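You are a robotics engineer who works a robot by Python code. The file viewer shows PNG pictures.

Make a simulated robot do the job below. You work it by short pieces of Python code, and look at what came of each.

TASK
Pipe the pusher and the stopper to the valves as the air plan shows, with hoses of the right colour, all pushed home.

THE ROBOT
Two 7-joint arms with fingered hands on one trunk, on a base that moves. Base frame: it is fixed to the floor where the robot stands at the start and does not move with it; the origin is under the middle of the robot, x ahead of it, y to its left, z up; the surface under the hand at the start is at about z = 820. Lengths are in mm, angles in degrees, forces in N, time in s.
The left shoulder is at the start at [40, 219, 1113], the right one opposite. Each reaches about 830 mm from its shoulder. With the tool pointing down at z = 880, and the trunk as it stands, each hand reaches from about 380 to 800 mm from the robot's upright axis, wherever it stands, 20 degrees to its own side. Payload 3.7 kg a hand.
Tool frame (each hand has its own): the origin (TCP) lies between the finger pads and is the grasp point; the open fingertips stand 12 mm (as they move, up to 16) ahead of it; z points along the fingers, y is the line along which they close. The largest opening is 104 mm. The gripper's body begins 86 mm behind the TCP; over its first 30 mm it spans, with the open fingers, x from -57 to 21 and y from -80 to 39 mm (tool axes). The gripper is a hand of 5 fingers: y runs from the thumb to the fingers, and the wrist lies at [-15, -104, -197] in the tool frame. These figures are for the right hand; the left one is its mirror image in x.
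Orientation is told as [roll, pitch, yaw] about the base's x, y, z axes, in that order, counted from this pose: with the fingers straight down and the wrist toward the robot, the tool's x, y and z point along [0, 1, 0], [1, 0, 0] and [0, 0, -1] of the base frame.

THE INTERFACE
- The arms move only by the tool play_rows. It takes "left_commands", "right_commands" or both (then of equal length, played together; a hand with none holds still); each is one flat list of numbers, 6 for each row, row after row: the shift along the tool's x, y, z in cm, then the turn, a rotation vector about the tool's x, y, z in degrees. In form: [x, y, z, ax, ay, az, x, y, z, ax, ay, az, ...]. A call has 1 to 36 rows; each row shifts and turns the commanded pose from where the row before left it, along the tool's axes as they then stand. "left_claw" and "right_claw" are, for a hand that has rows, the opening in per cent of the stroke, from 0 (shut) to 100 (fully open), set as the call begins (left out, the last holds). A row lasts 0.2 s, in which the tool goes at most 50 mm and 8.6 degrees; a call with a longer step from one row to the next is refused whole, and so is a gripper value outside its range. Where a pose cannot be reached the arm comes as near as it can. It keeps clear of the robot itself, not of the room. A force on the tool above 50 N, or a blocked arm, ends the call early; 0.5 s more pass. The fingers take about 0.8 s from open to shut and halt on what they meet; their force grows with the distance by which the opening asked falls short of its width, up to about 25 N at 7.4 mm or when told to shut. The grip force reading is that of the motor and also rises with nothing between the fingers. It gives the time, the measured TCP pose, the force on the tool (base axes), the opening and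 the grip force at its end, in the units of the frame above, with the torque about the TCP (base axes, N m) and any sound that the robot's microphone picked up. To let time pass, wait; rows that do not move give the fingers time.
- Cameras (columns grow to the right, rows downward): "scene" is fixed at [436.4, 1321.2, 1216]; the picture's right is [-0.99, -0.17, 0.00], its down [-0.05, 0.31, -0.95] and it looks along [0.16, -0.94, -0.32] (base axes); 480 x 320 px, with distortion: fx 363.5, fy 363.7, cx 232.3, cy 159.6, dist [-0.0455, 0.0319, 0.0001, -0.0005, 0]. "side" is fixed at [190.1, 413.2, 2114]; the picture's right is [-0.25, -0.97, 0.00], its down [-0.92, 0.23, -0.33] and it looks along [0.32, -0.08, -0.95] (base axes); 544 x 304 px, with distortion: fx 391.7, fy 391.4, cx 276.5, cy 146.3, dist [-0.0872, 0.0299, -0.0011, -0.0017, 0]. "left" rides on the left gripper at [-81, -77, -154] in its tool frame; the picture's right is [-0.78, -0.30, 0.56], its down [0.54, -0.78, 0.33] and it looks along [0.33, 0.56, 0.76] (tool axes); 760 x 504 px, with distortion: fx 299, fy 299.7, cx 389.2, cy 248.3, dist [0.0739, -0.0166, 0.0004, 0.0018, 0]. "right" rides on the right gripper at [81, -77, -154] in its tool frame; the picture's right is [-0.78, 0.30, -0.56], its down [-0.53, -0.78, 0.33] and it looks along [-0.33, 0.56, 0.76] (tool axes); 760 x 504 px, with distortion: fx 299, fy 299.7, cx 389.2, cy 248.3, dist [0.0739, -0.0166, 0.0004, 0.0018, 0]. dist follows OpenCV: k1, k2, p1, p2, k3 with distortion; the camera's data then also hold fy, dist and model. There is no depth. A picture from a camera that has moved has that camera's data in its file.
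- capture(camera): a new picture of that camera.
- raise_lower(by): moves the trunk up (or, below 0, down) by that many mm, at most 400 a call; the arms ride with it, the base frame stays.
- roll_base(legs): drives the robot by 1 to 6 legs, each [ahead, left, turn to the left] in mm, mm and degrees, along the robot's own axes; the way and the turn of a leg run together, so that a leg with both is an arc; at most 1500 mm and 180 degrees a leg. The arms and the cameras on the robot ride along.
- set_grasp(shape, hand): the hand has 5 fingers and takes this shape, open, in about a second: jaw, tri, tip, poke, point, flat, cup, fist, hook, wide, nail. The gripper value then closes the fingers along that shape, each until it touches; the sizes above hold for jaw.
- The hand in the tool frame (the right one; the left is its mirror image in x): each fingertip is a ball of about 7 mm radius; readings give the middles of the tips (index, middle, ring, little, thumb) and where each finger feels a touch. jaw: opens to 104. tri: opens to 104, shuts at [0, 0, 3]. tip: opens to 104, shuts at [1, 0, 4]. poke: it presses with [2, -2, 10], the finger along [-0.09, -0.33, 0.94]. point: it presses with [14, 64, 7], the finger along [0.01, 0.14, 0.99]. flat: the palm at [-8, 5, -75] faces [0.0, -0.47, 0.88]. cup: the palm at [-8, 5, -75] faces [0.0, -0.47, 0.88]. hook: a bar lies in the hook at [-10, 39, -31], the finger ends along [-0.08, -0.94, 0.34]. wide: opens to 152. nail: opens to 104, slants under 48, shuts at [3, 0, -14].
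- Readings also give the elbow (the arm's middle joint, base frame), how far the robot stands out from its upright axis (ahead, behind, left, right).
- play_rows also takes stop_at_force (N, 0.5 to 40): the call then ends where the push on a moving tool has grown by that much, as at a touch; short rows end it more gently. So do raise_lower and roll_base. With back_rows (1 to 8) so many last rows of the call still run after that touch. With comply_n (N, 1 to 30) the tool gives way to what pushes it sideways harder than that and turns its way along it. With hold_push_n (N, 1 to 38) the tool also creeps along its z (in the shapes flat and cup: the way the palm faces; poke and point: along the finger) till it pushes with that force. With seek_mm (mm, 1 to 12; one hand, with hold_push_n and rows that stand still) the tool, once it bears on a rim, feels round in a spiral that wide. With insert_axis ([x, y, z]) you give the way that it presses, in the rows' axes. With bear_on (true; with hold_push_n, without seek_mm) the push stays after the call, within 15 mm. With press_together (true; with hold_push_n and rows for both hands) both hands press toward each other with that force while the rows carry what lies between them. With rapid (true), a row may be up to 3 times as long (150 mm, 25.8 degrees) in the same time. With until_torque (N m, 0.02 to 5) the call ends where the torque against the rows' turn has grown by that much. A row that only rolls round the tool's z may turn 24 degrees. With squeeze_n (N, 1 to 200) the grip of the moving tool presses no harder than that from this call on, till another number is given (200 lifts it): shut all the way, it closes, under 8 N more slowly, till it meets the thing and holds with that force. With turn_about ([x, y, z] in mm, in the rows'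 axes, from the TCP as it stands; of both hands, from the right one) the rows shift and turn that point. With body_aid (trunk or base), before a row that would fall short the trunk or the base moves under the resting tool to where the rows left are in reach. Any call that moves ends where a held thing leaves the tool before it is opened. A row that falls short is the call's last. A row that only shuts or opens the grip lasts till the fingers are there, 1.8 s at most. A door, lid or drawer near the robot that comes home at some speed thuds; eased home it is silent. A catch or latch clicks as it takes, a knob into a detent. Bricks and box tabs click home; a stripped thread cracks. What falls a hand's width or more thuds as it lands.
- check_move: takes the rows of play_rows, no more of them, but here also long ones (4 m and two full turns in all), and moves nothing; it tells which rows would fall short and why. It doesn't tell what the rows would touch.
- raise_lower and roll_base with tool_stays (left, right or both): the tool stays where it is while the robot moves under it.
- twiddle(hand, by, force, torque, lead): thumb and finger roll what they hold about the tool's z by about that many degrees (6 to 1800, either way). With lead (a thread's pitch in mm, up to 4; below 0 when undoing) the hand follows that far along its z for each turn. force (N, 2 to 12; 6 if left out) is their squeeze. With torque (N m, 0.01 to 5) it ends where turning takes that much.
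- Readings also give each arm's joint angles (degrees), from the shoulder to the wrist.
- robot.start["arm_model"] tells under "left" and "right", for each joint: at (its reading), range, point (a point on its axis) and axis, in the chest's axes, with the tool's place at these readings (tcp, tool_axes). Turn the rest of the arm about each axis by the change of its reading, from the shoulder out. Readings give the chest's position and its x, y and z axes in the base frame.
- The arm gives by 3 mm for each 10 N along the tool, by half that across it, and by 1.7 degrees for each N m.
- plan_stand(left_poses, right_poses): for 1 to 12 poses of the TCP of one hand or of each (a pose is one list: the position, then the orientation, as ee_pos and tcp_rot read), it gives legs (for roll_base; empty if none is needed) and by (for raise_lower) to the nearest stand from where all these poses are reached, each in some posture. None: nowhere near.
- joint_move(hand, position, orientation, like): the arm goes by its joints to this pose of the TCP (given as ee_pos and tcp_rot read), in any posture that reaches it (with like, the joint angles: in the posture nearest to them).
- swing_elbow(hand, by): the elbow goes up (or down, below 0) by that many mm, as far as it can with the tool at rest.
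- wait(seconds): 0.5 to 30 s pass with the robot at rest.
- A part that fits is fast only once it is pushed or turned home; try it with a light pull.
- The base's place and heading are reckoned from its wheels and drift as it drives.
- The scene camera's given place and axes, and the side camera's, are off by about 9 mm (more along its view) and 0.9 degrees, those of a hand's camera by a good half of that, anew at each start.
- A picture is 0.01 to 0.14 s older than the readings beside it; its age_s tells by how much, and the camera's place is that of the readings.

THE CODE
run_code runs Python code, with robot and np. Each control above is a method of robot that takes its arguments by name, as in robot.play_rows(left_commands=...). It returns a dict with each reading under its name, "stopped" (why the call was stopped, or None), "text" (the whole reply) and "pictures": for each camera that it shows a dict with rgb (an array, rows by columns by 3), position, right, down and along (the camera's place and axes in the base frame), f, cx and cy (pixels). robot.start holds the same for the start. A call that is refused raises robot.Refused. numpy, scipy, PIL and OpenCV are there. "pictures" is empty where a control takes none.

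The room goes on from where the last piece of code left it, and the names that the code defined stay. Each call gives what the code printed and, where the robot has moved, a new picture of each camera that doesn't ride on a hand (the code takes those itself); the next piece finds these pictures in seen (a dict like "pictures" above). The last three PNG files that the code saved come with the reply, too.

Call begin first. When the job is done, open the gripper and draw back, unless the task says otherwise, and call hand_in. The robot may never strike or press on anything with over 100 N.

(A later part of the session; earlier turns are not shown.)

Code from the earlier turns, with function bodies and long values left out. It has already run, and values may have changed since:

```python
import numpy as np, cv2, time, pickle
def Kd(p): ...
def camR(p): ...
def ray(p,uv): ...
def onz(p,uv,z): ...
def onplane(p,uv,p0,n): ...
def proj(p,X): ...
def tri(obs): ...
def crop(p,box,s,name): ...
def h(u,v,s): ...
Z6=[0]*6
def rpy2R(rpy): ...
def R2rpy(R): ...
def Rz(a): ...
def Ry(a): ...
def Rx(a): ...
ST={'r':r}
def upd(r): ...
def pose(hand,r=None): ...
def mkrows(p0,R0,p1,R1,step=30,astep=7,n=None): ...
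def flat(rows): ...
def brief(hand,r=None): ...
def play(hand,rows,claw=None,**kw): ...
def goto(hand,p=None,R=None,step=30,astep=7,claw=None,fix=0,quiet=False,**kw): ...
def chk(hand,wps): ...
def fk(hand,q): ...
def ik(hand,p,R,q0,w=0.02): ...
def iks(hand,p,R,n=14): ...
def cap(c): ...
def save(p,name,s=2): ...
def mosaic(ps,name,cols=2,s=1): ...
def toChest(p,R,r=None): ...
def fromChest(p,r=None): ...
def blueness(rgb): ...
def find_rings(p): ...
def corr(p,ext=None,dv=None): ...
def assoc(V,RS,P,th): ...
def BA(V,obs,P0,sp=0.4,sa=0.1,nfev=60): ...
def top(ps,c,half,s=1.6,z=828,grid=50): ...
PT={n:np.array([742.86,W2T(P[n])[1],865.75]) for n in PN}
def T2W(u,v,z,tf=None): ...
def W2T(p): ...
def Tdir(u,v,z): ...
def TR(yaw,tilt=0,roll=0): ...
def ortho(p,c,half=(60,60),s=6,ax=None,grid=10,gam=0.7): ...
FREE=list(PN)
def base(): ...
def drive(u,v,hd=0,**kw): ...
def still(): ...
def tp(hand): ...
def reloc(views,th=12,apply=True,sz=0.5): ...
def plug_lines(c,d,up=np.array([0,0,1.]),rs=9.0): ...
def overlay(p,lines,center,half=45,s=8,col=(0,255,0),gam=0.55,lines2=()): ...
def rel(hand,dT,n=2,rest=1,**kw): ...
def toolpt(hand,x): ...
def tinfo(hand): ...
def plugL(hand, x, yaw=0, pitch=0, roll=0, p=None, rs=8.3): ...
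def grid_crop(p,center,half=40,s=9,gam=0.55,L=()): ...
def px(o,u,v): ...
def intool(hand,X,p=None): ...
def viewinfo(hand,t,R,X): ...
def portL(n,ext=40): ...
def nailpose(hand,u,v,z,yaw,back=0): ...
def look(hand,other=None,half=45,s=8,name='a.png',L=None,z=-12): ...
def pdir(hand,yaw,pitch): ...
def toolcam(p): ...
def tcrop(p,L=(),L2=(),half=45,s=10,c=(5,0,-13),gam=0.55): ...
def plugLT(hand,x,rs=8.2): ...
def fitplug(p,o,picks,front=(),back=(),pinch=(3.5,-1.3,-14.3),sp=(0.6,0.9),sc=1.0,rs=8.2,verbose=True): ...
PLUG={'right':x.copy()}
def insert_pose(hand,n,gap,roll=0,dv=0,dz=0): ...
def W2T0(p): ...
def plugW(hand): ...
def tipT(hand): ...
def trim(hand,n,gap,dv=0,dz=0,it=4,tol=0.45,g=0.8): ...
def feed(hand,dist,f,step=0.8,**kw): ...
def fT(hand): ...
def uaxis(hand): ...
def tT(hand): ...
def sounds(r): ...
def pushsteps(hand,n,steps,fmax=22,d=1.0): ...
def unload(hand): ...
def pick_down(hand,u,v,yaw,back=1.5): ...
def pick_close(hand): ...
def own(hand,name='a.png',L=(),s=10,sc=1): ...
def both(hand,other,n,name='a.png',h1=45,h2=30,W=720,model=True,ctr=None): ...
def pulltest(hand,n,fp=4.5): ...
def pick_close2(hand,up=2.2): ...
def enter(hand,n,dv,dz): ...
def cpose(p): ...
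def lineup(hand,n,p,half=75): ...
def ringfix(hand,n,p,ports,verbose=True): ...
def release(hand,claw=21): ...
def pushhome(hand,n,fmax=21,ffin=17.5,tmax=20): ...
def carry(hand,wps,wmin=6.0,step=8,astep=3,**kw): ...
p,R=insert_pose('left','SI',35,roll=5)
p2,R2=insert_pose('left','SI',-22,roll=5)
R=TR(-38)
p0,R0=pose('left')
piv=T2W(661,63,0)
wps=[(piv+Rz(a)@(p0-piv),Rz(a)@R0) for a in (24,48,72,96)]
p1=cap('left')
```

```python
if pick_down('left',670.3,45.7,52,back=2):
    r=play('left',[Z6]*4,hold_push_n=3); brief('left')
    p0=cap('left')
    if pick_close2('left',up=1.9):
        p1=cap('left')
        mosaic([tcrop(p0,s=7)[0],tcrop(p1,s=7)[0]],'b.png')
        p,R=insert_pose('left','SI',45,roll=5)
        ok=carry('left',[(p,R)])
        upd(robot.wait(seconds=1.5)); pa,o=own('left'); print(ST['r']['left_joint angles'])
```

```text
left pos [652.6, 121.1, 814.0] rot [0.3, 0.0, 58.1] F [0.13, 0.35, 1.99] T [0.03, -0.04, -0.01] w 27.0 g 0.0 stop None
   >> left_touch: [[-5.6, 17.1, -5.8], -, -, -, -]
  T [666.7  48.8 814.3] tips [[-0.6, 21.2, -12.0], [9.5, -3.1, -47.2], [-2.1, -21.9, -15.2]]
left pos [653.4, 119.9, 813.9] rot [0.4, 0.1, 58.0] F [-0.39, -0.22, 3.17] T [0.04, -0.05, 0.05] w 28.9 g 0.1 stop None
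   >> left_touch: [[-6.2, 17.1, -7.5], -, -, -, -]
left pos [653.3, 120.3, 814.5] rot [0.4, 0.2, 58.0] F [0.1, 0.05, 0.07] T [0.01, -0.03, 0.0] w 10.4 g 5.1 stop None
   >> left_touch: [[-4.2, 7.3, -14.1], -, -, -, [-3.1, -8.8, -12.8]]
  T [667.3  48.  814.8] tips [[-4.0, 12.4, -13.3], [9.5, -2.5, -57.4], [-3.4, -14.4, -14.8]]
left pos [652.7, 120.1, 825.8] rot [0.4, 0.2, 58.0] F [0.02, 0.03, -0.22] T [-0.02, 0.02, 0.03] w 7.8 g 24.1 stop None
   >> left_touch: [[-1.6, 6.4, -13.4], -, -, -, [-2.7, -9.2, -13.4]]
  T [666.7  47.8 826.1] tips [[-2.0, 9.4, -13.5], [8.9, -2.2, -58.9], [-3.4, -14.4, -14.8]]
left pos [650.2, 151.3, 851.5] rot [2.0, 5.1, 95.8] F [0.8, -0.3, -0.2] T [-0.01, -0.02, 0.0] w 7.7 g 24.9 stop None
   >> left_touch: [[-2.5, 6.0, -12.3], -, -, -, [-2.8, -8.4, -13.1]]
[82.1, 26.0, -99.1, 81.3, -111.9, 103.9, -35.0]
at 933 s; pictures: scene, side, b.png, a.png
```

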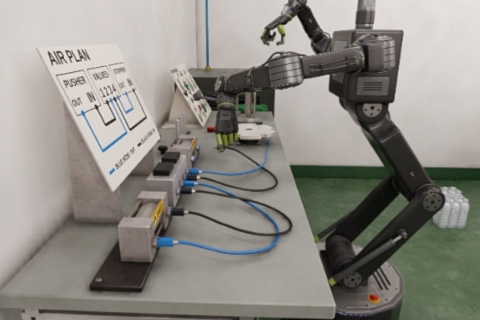

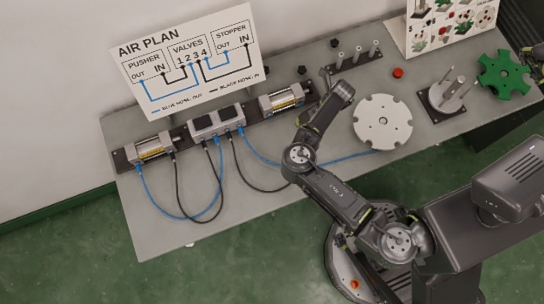

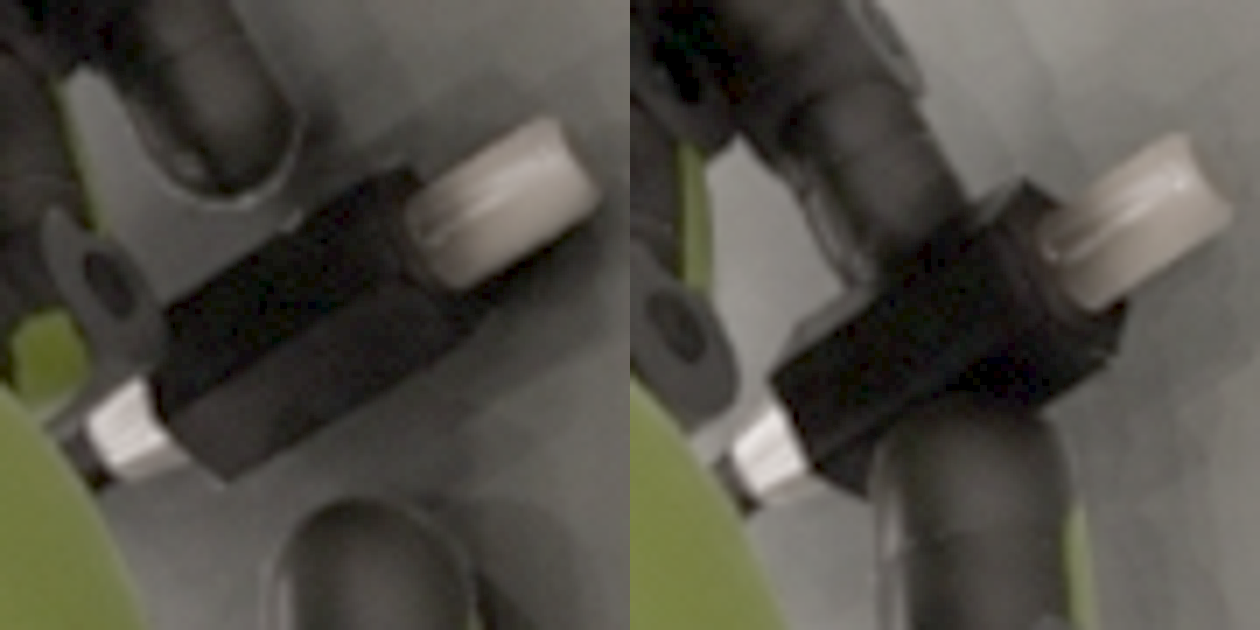

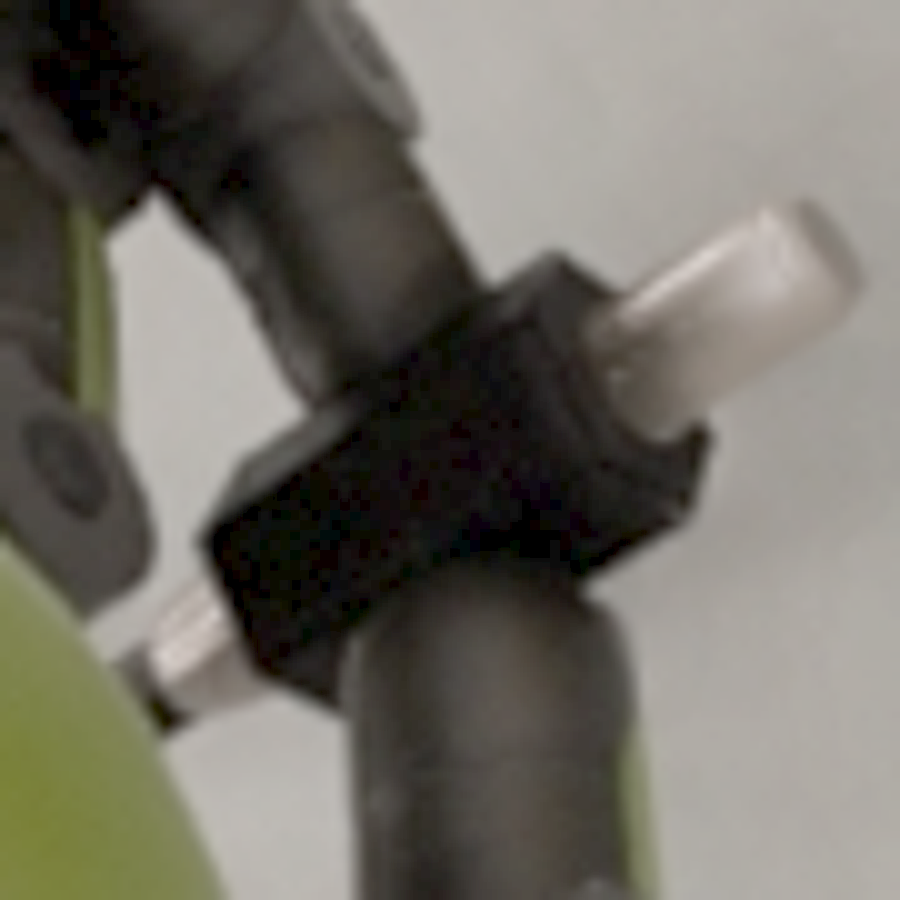

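```python
x=fitplug(pa,o,[(27,(825,250)),(-21,(187,665))],front=[(555,250),(530,318),(592,462),(692,513),(713,437)],back=[(235,462),(200,542),(258,675)],pinch=(2.7,-1.3,-13.2))
PLUG['left']=x
p,R=insert_pose('left','SI',38,roll=5); r=goto('left',p,R,step=2,astep=1)
still(); pa=cap('left'); lineup('left','SI',pa); save(pa,'b.png',1)
e=ringfix('left','SI',pa,['SI','SO'])
```

```text
plug centre [ -3.9  -1.4 -12.8] yaw,pitch,roll [-1.1 -5.  16.1] tip [-30.8  -1.9 -15.2] res [-0.3  0.3  0.9 -0.9  0.3 -0.  -0.3  0.3  0.6 -0.6  0.2  0.   0.4 -0.3 -0.1  0.7 -0.9  0.2 -0.8  0.1] sd [0.4 0.3 0.7 0.6 0.8 1.2]
left pos [656.3, 152.4, 853.5] rot [5.2, 5.0, 96.8] F [0.8, -0.3, -0.2] T [-0.05, -0.01, -0.01] w 7.7 g 24.0 stop None
   >> left_touch: [[-2.4, 6.6, -13.6], -, -, -, [-2.9, -8.2, -13.3]]
tip-port (camera pose) [-38.2   1.4   1.8] (reading) [-37.1   0.8   0.5] dir [-0.2  0.1] cam [ 24.5 -61.6 141.1]
SI bearing 21.4 dia 18.03
SO bearing 51.27 dia 16.98
camera shift [ 0.8 -1.  -0. ] res [ 0. -0.] tip-port [-38.2   2.1   0.8]
at 935 s; pictures: scene, side, a.png, b.png
```

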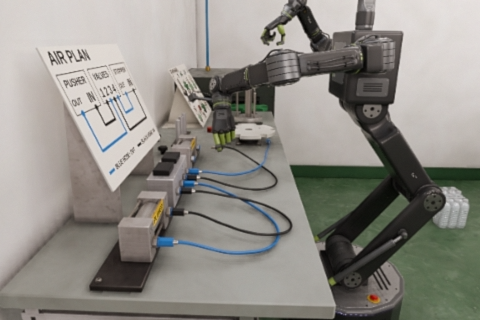

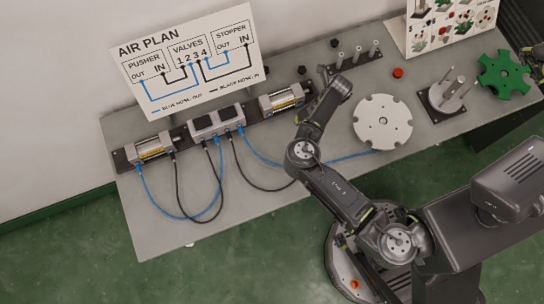

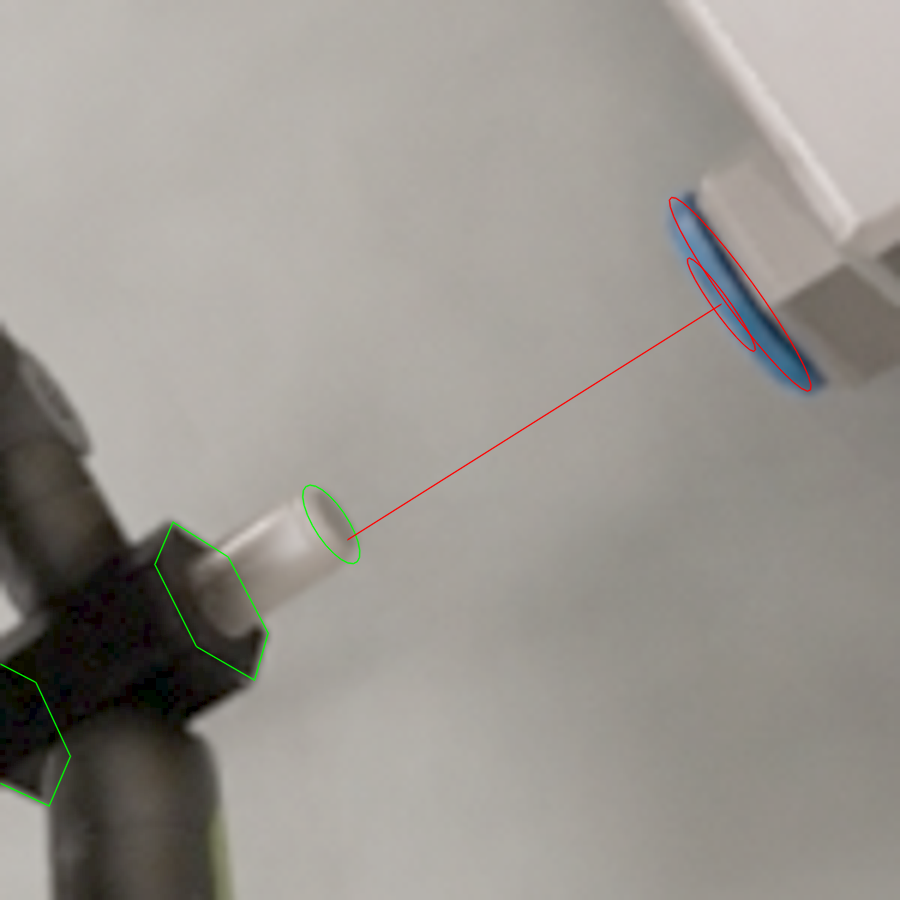

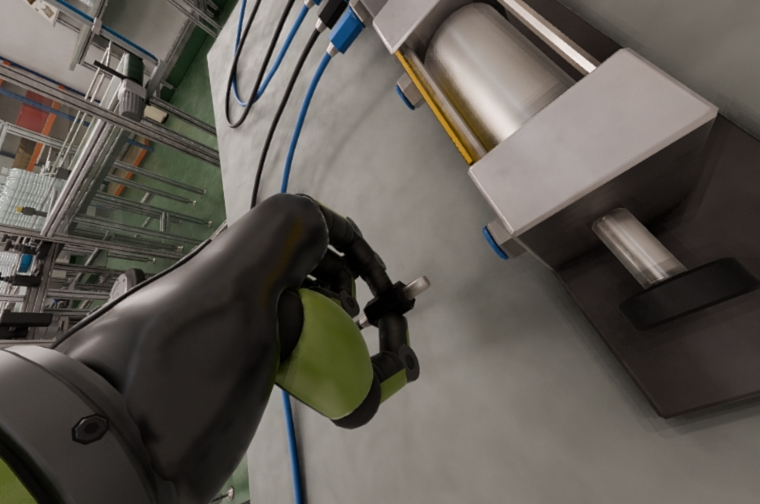

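```python
print(tp('left'), FREE)
```

```text
[673.7  79.8 853.8] ['SO', 'SI']
at 935 s; pictures: none, as the robot has not moved
```

```python
ok=enter('left','SI',-2.1,-0.8); print(ok)
pa=cap('left'); lineup('left','SI',pa)
```

```text
near [-6.2 -2.1 -0.3] None
fed [ 7.3 -2.1  0.3] [-0.2  0.4 -0.9] []
True
tip-port (camera pose) [ 6.8 -0.2  0.2] (reading) [ 7.3 -2.1  0.3] dir [-0.  -0.2] cam [ 70.2 -63.1 139.2]
at 942 s; pictures: scene, side, a.png
```

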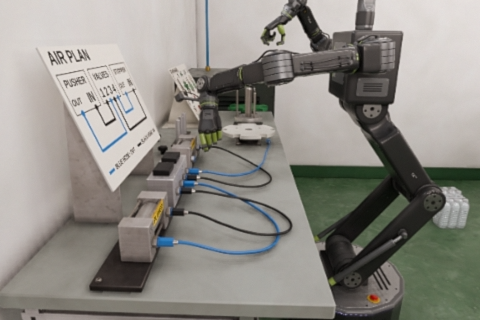

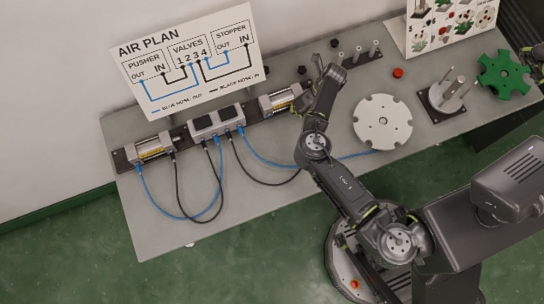

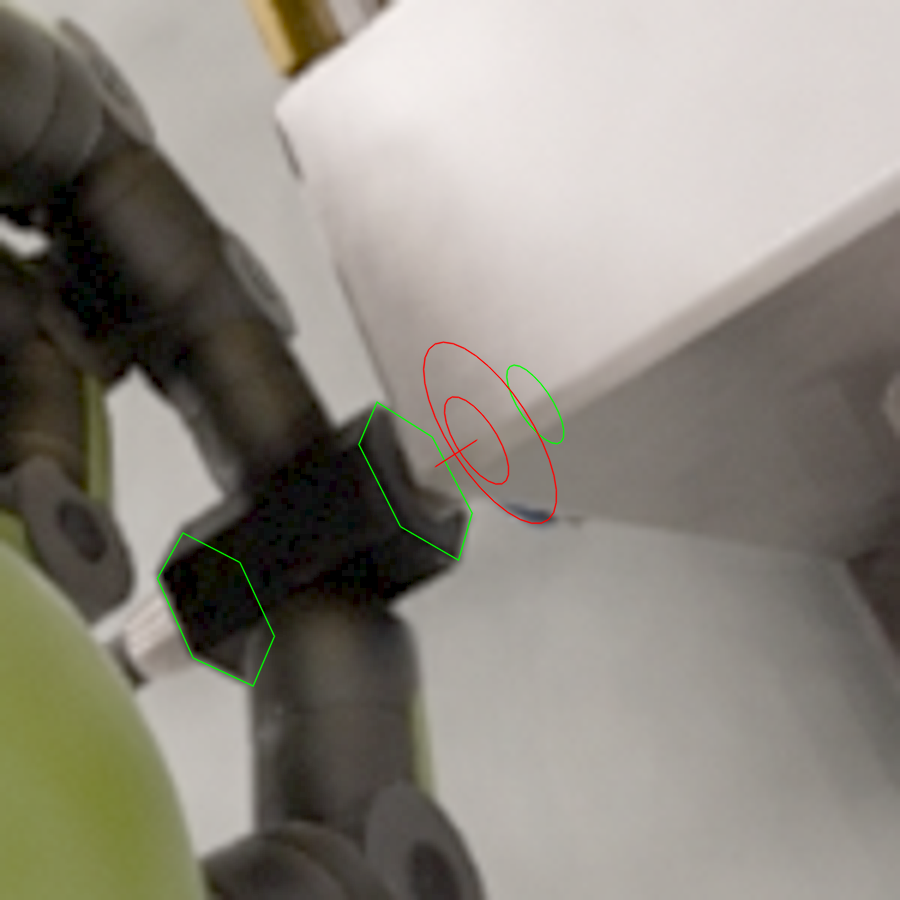

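```python
r=feed('left',8,4); still(); print(tipT('left')[0]-PT['SI'],fT('left'),sounds(r))
sn=pushhome('left','SI'); print('snap',sn)
```

```text
[ 7.5 -2.   0.2] [-0.9  0.1 -0.5] []
0 tip [ 7.8 -2.1  0.2] F [-3.   0.6 -0.8] T [-0.07, 0.02] w 7.5 [] 
1 tip [ 8.  -1.4 -1. ] F [-3.8  0.3 -0.6] T [-0.06, 0.0] w 7.5 [] 
2 tip [ 8.3 -1.7 -1.2] F [-5.6  1.  -0.4] T [-0.11, 0.03] w 7.5 [] 
3 tip [ 8.2 -0.4 -1.2] F [-7.1  1.1 -0.2] T [-0.09, 0.01] w 7.5 [] 
4 tip [ 8.3 -0.3 -1.2] F [-7.1  1.4 -0.1] T [-0.09, 0.01] w 7.5 [] 
5 tip [ 9.6 -1.3 -1.1] F [-9.6  2.3 -1.1] T [-0.15, 0.07] w 7.5 [] 
6 tip [10.  -1.4 -1.6] F [-10.3   2.1  -0.3] T [-0.17, 0.05] w 7.5 [] 
7 tip [10.  -0.9 -0.2] F [-11.8   2.   -0.4] T [-0.17, 0.05] w 7.5 [] 
8 tip [10.3 -1.  -0.1] F [-12.4   1.5  -1.3] T [-0.21, 0.07] w 7.5 [] 
9 tip [10.3 -1.4 -0.6] F [-13.8   1.2   0.1] T [-0.24, -0.03] w 7.5 [] 
10 tip [10.5 -1.6 -0.4] F [-15.    1.8  -0.4] T [-0.22, 0.02] w 7.5 [] 
11 tip [14.3 -0.7 -2. ] F [-11.9   1.2  -0.2] T [-0.21, 0.0] w 7.5 ['heard: snap'] 
12 tip [14.8 -2.5 -1.5] F [-12.1   1.3  -0.1] T [-0.25, -0.02] w 7.5 [] 
13 tip [14.7 -2.5 -1.5] F [-15.1   0.3  -0.8] T [-0.27, 0.01] w 7.6 [] 
14 tip [15.4 -1.3 -2. ] F [-16.1   0.7  -0.7] T [-0.22, 0.09] w 7.4 [] 
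15 tip [15.7 -1.3 -1.9] F [-15.2   0.8  -0.9] T [-0.22, 0.09] w 7.3 [] 
16 tip [16.5 -1.5 -2.1] F [-16.4   0.6  -0.9] T [-0.24, 0.06] w 7.3 [] 
17 tip [18.5 -0.6 -1.4] F [-17.5   0.4  -1.2] T [-0.26, 0.11] w 7.1 [] 
snap True
at 964 s; pictures: scene, side
```

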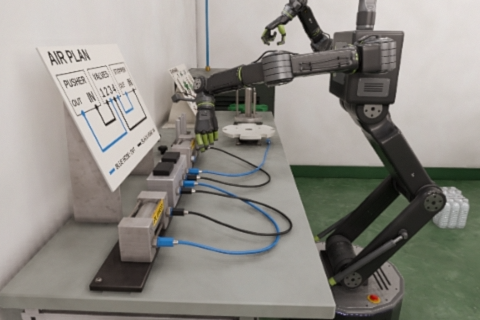

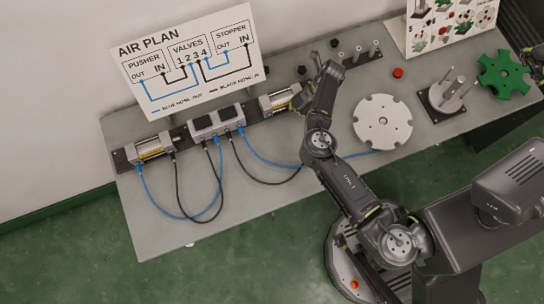

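```python
pulltest('left','SI')
pa=cap('left'); lineup('left','SI',pa)
```

```text
pull tip [14.8 -1.4 -2.3] F [ 5.1 -0.1 -3.2] w 7.1 [] None
tip-port (camera pose) [16.4 -0.5 -2. ] (reading) [14.8 -1.4 -2.3] dir [-0.2 -0.1] cam [ 79.4 -63.5 137.1]
at 972 s; pictures: scene, side, a.png
```

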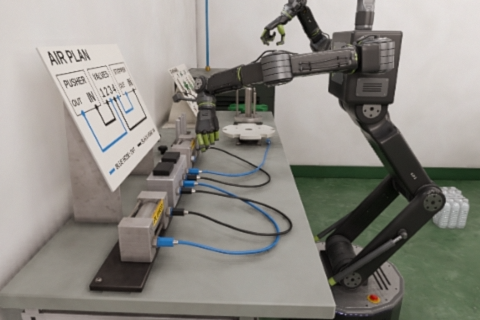

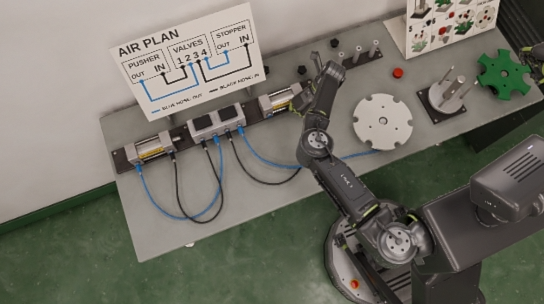

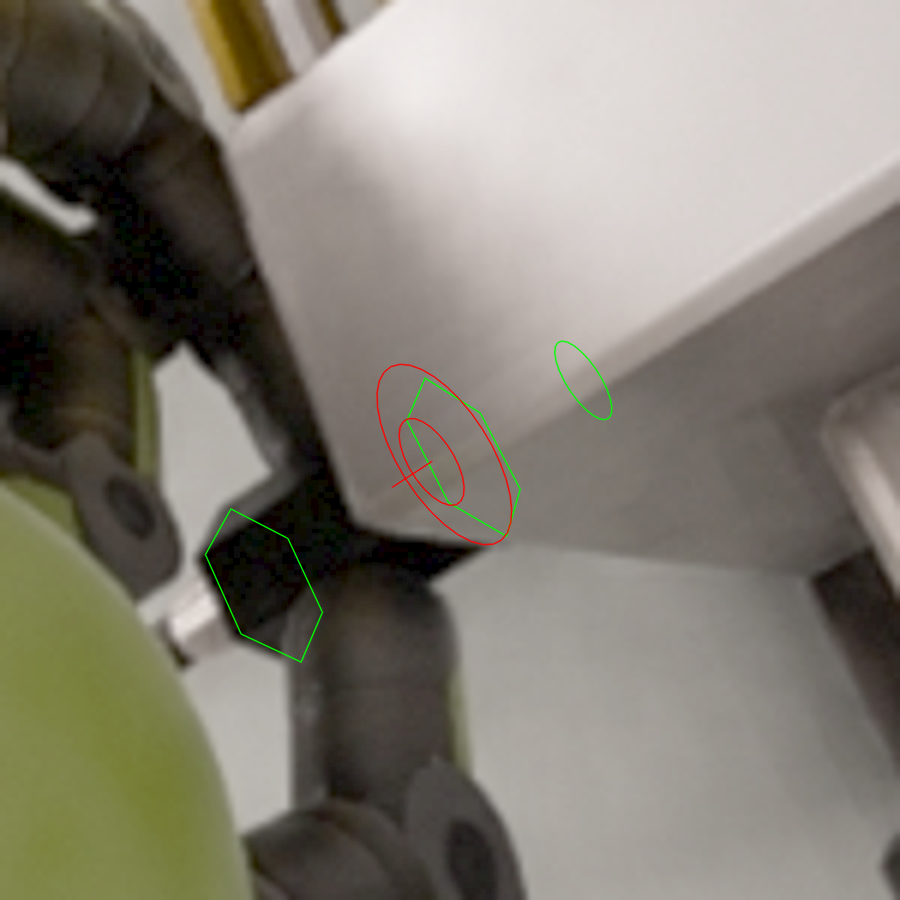

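```python
ok=release('left'); print(ok)
if ok:
    FREE.remove('SI')
    print(chk('left',[(T2W(661,110,930),TR(90,0,15))]))
    r=goto('left',T2W(661,110,930),TR(90,0,15)); brief('left'); still()
    pa=cap('left'); save(pa,'b.png',1)
    o=ortho(pa,T2W(*PT['SI'])-Tdir(10,0,0),50,8); mosaic([o],'a.png',cols=1)
```

```text
unloaded [ 1.2 -0.3 -2.7]
left pos [709.4, 156.0, 852.7] rot [5.2, 5.1, 96.8] F [0.43, 0.16, -0.51] T [0.0, 0.05, 0.01] w 21.7 g 0.1 stop None
left pos [689.6, 154.9, 901.6] rot [5.1, 4.8, 96.9] F [0.4, 0.2, -0.7] T [-0.01, 0.01, 0.01] w 21.7 g 0.1 stop None
True
every row is in reach
left fingertips at the last pose, as now bent (base frame): [[639.0, 203.0, 936.0], [630.0, 189.0, 975.0], [614.0, 186.0, 984.0], [603.0, 186.0, 991.0], [644.0, 167.0, 948.0]]
None
left pos [639.3, 182.5, 928.6] rot [-0.2, 15.2, 95.7] F [0.2, 0.5, -0.4] T [0.04, -0.01, 0.02] w 21.7 g 0.0 stop None
left pos [639.3, 182.5, 928.6] rot [-0.2, 15.2, 95.7] F [0.2, 0.5, -0.4] T [0.04, -0.01, 0.02] w 21.7 g 0.0 stop None
Traceback (most recent call last):
  File "code119", line 7, in <module>
    o=ortho(pa,T2W(*PT['SI'])-Tdir(10,0,0),50,8); mosaic([o],'a.png',cols=1)
  File "code20", line 13, in ortho
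    W,H=int(2*half[0]*s),int(2*half[1]*s)
              ~~~~^^^
TypeError: 'int' object is not subscriptable
at 981 s; pictures: scene, side, b.png
```

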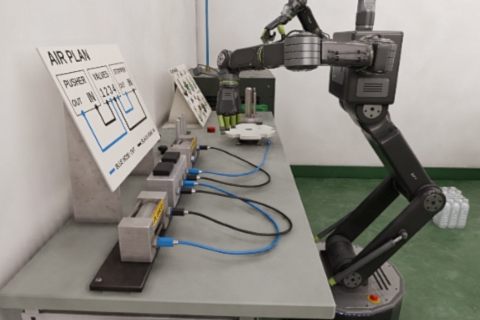

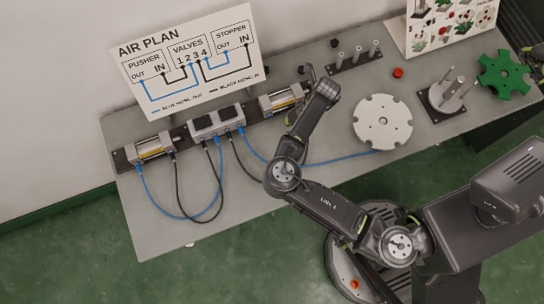

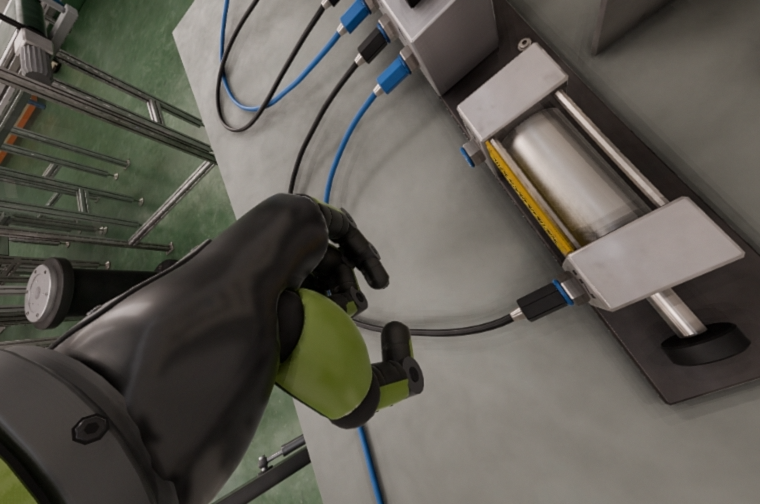

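```python
o=ortho(pa,T2W(*PT['SI'])-Tdir(10,0,0),(50,50),8); mosaic([o],'a.png',cols=1)
```

```text
at 981 s; pictures: a.png
```

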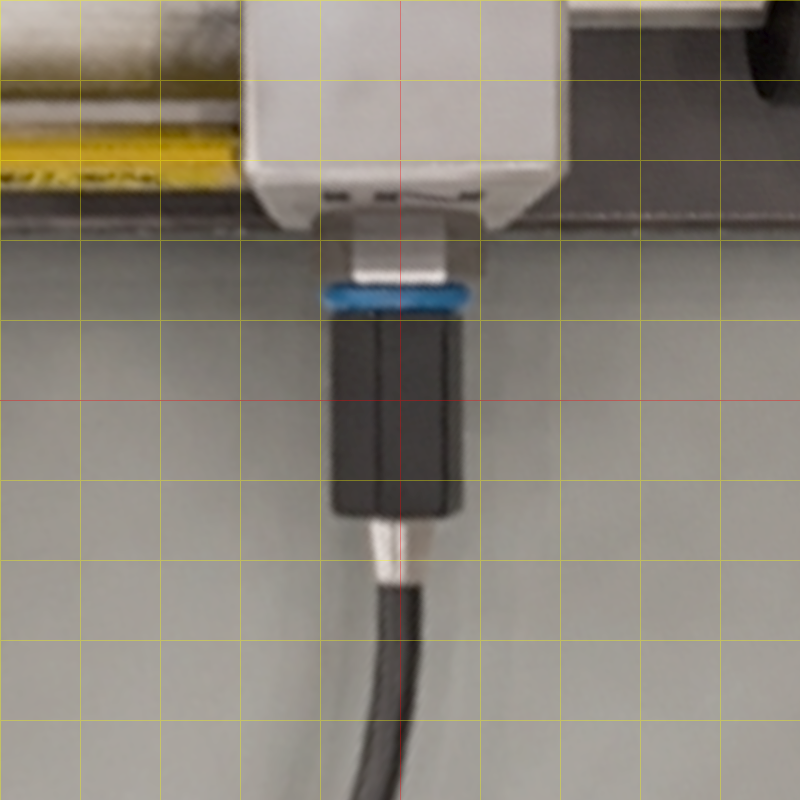

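```python
print(base())
W=[(T2W(540,60,960),TR(60,0,0)),(T2W(500,30,960),TR(20,0,0))]
print(chk('left',W))
r=goto('left',*W[0]); still(); pb=cap('left'); save(pb,'b.png',1)
r=goto('left',*W[1]); still(); pc=cap('left'); save(pc,'c.png',1)
o1=ortho(pb,T2W(560,0,824),(250,150),2,grid=50); o2=ortho(pc,T2W(560,0,824),(250,150),2,grid=50); mosaic([o1,o2],'a.png',cols=1)
```

```text
[ 158.1 -123.8    0.7]
left hand would fall short: row 6 (row 6: joint 4 at its end (1 is at the shoulder); short by 4.0 mm and 2.0 degrees; the last pose is in reach with the trunk moved by 50.0 mm; with body_aid the robot looks for a place from which the rows are in reach)
left fingertips at the last pose, as now bent (base frame): [[508.0, 90.0, 973.0], [482.0, 90.0, 1007.0], [472.0, 103.0, 1015.0], [467.0, 113.0, 1022.0], [474.0, 73.0, 975.0]]
None
left pos [525.9, 117.5, 960.8] rot [-0.2, 0.2, 65.8] F [-0.6, 1.2, 0.3] T [0.04, -0.04, 0.0] w 21.7 g 0.0 stop None
left pos [492.6, 87.9, 958.6] rot [0.5, -0.1, 28.3] F [-1.2, 0.2, -0.2] T [-0.03, -0.01, 0.01] w 21.7 g 0.1 stop None
   >> left hand out of reach, approached as far as the arm can: row 6 (row 6: joint 4 at its end (1 is at the shoulder); short by 4.0 mm and 3.0 degrees)
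at 985 s; pictures: scene, side, b.png, c.png, a.png
```

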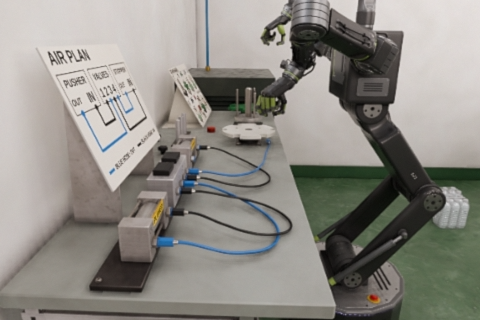

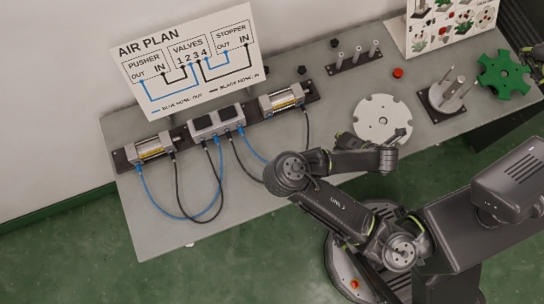

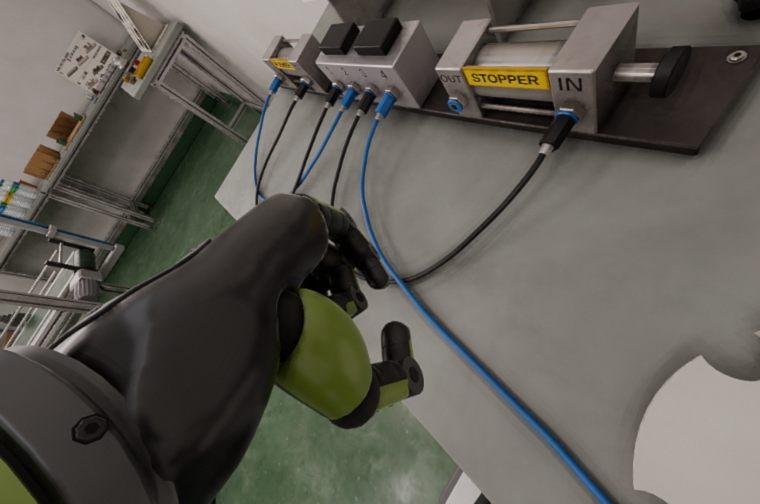

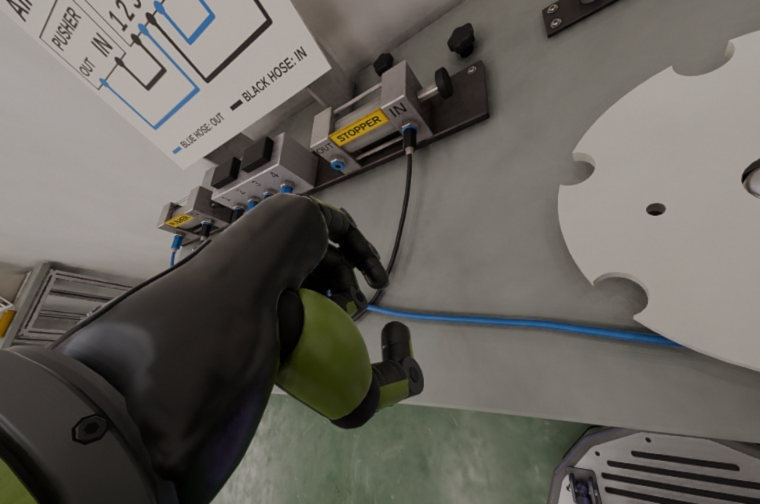

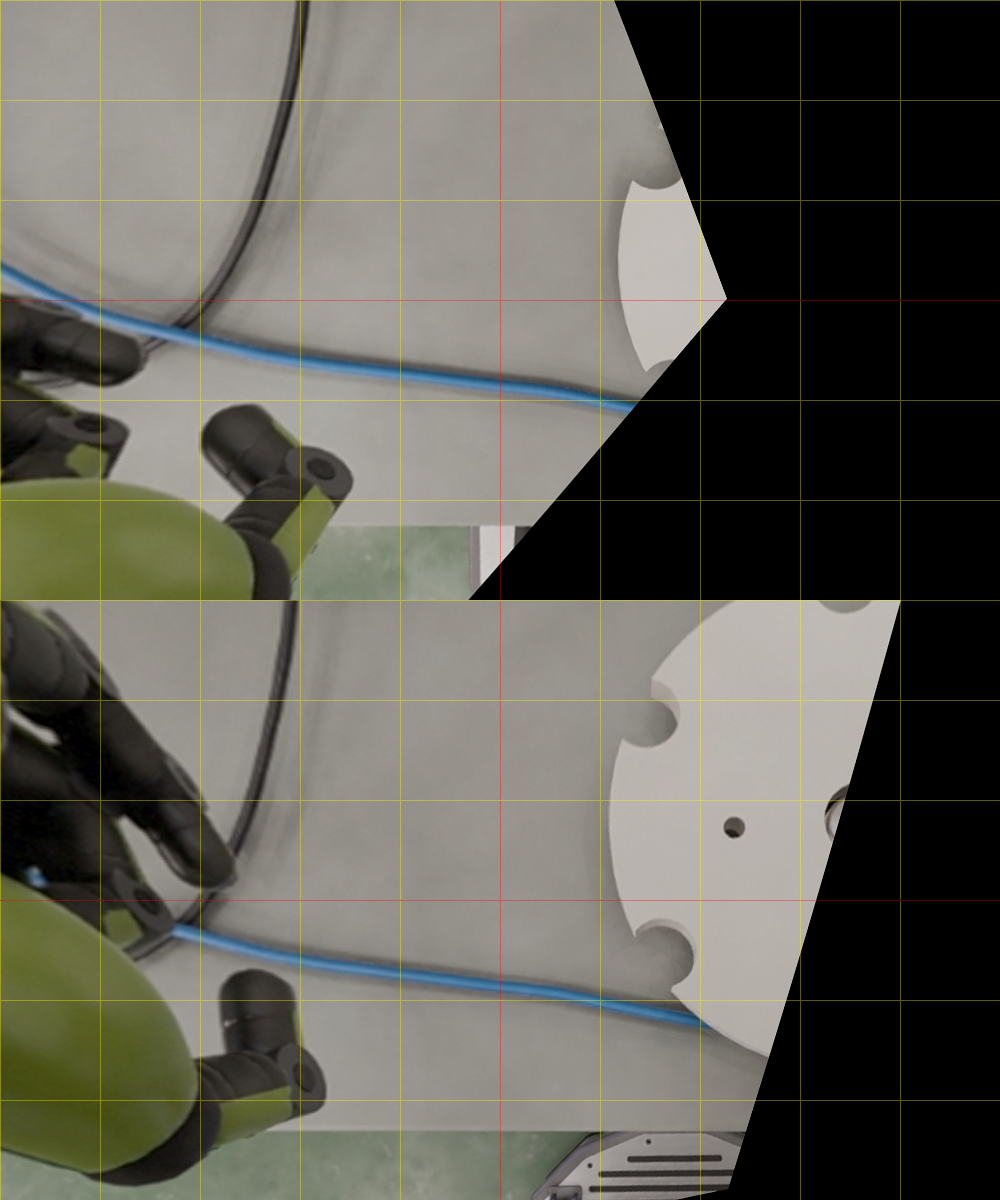

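```python
W=[nailpose('left',517,5,885,-8),nailpose('left',517,5,818,-8),nailpose('left',530,100,830,0),nailpose('left',540,190,830,10)]
print(chk('left',W))
r=goto('left',*W[0],claw=18); still(); pb=cap('left'); save(pb,'b.png',1)
o1=ortho(pb,T2W(517,-20,822.5),(120,70),4,grid=10); mosaic([o1],'a.png',cols=1); print(tp('left'))
```

```text
every row is in reach
left fingertips at the last pose, as now bent (base frame): [[531.0, 254.0, 842.0], [506.0, 258.0, 876.0], [498.0, 273.0, 884.0], [495.0, 283.0, 891.0], [495.0, 242.0, 845.0]]
None
left pos [508.7, 63.3, 885.4] rot [0.1, 0.2, -2.0] F [0.6, 0.2, 0.9] T [0.01, 0.01, 0.03] w 18.9 g 0.1 stop None
[517.7   6.1 885.9]
at 988 s; pictures: scene, side, b.png, a.png
```

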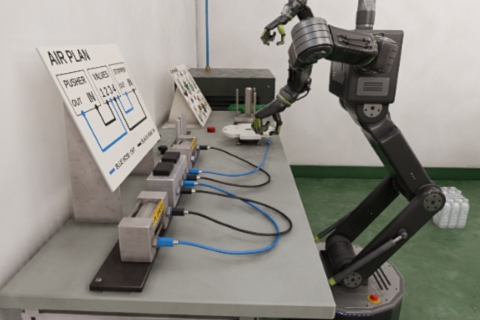

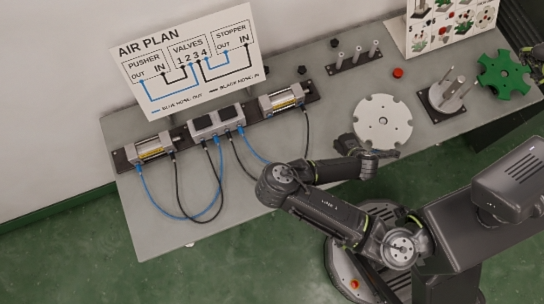

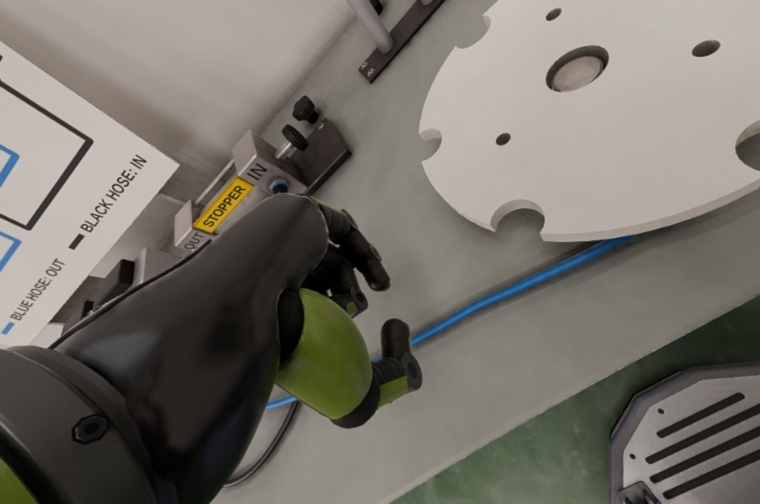

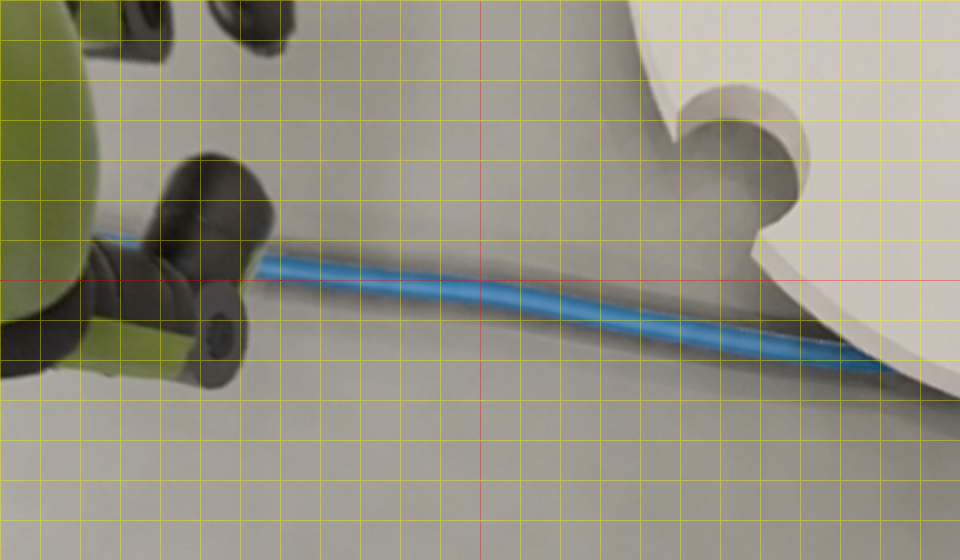

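```python
h='left'
r=goto(h,*nailpose(h,516,0,845,-6),step=10,stop_at_force=4)
if not r['stopped']:
    r=goto(h,*nailpose(h,516,0,830,-6),step=5,stop_at_force=4)
pb=cap('left'); save(pb,'b.png',1); print(tp(h)); tinfo(h)
if not r['stopped']:
    r=goto(h,*nailpose(h,516,0,818,-6),step=3,stop_at_force=4)
    r=play(h,[Z6]*9,hold_push_n=3); brief(h); tinfo(h); print(tp(h))
    pa,o=own(h)
```

```text
left pos [509.0, 60.1, 844.5] rot [-0.2, 0.0, -0.6] F [-0.4, 0.1, -0.5] T [0.01, -0.01, 0.0] w 18.9 g 0.1 stop None
left pos [507.5, 59.6, 830.0] rot [-0.1, 0.0, -0.2] F [0.6, -0.1, 0.1] T [0.02, 0.0, 0.0] w 18.9 g 0.0 stop None
[516.1   2.3 830.3]
  T [516.1   2.3 830.3] tips [[-3.9, 16.6, -14.1], [8.8, -4.4, -47.0], [-2.6, -17.2, -13.9]]
left pos [507.9, 60.1, 816.4] rot [-0.1, 0.1, -0.2] F [-0.6, -0.1, 0.2] T [-0.01, 0.01, 0.0] w 18.9 g 0.1 stop None
left pos [509.3, 60.2, 814.3] rot [-0.1, -0.1, -0.2] F [0.14, 0.06, 1.65] T [-0.04, -0.04, 0.0] w 19.2 g 0.1 stop None
   >> left_touch: [[-5.2, 14.8, -6.9], -, -, -, -]
  T [518.    2.7 814.6] tips [[-3.5, 15.4, -14.1], [8.8, -4.4, -47.0], [-2.3, -16.9, -16.1]]
[518.    2.7 814.6]
at 994 s; pictures: scene, side, b.png, a.png
```

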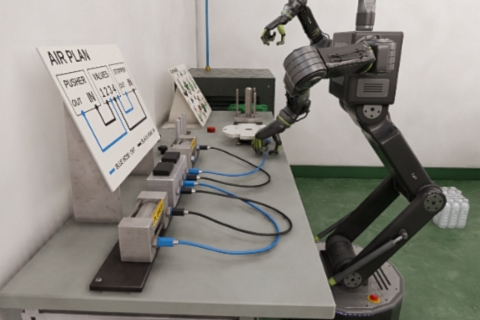

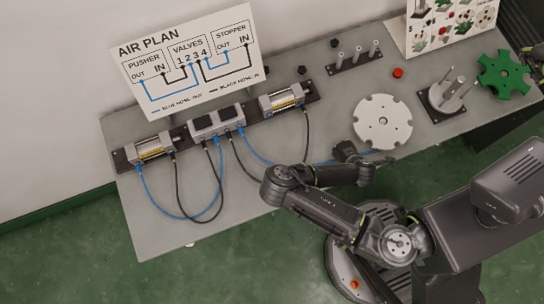

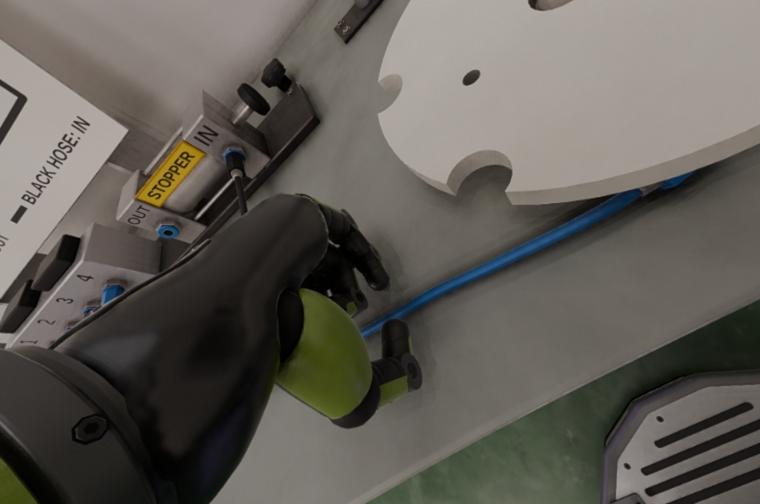

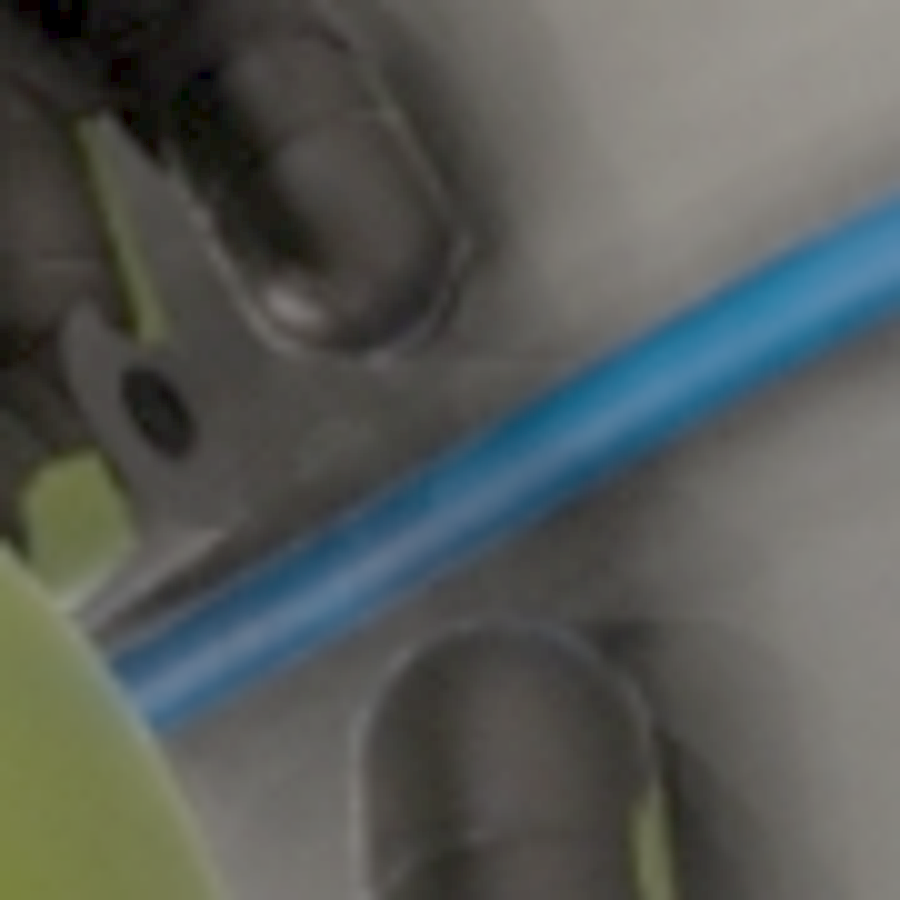

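```python
r=play(h,[Z6]*7,claw=0,squeeze_n=6,hold_push_n=3); brief(h); tinfo(h)
r=play(h,[[0,0,-0.3,0,0,0]]*3+[Z6]*2); brief(h); tinfo(h)
pa,o=own(h); save(pa,'b.png',1)
```

```text
left pos [508.2, 58.6, 812.1] rot [-0.1, 0.0, -0.1] F [0.62, 0.01, 3.35] T [0.0, -0.04, -0.01] w 0.1 g 5.3 stop None
   >> left_touch: [[-7.8, 7.2, -7.0], -, -, -, [0.8, -6.5, -7.0]]
  T [516.7   1.3 812.4] tips [[-4.5, 2.7, -13.9], [9.0, -4.3, -52.9], [-2.5, -13.5, -15.0]]
left pos [507.7, 60.6, 819.8] rot [-0.1, 0.0, -0.1] F [-0.1, -0.43, 0.21] T [-0.04, 0.02, 0.02] w 0.1 g 6.0 stop None
  T [516.4   3.3 820.1] tips [[-4.5, 2.7, -13.9], [9.1, -2.1, -58.9], [-2.5, -13.5, -15.0]]
at 997 s; pictures: scene, side, a.png, b.png
```

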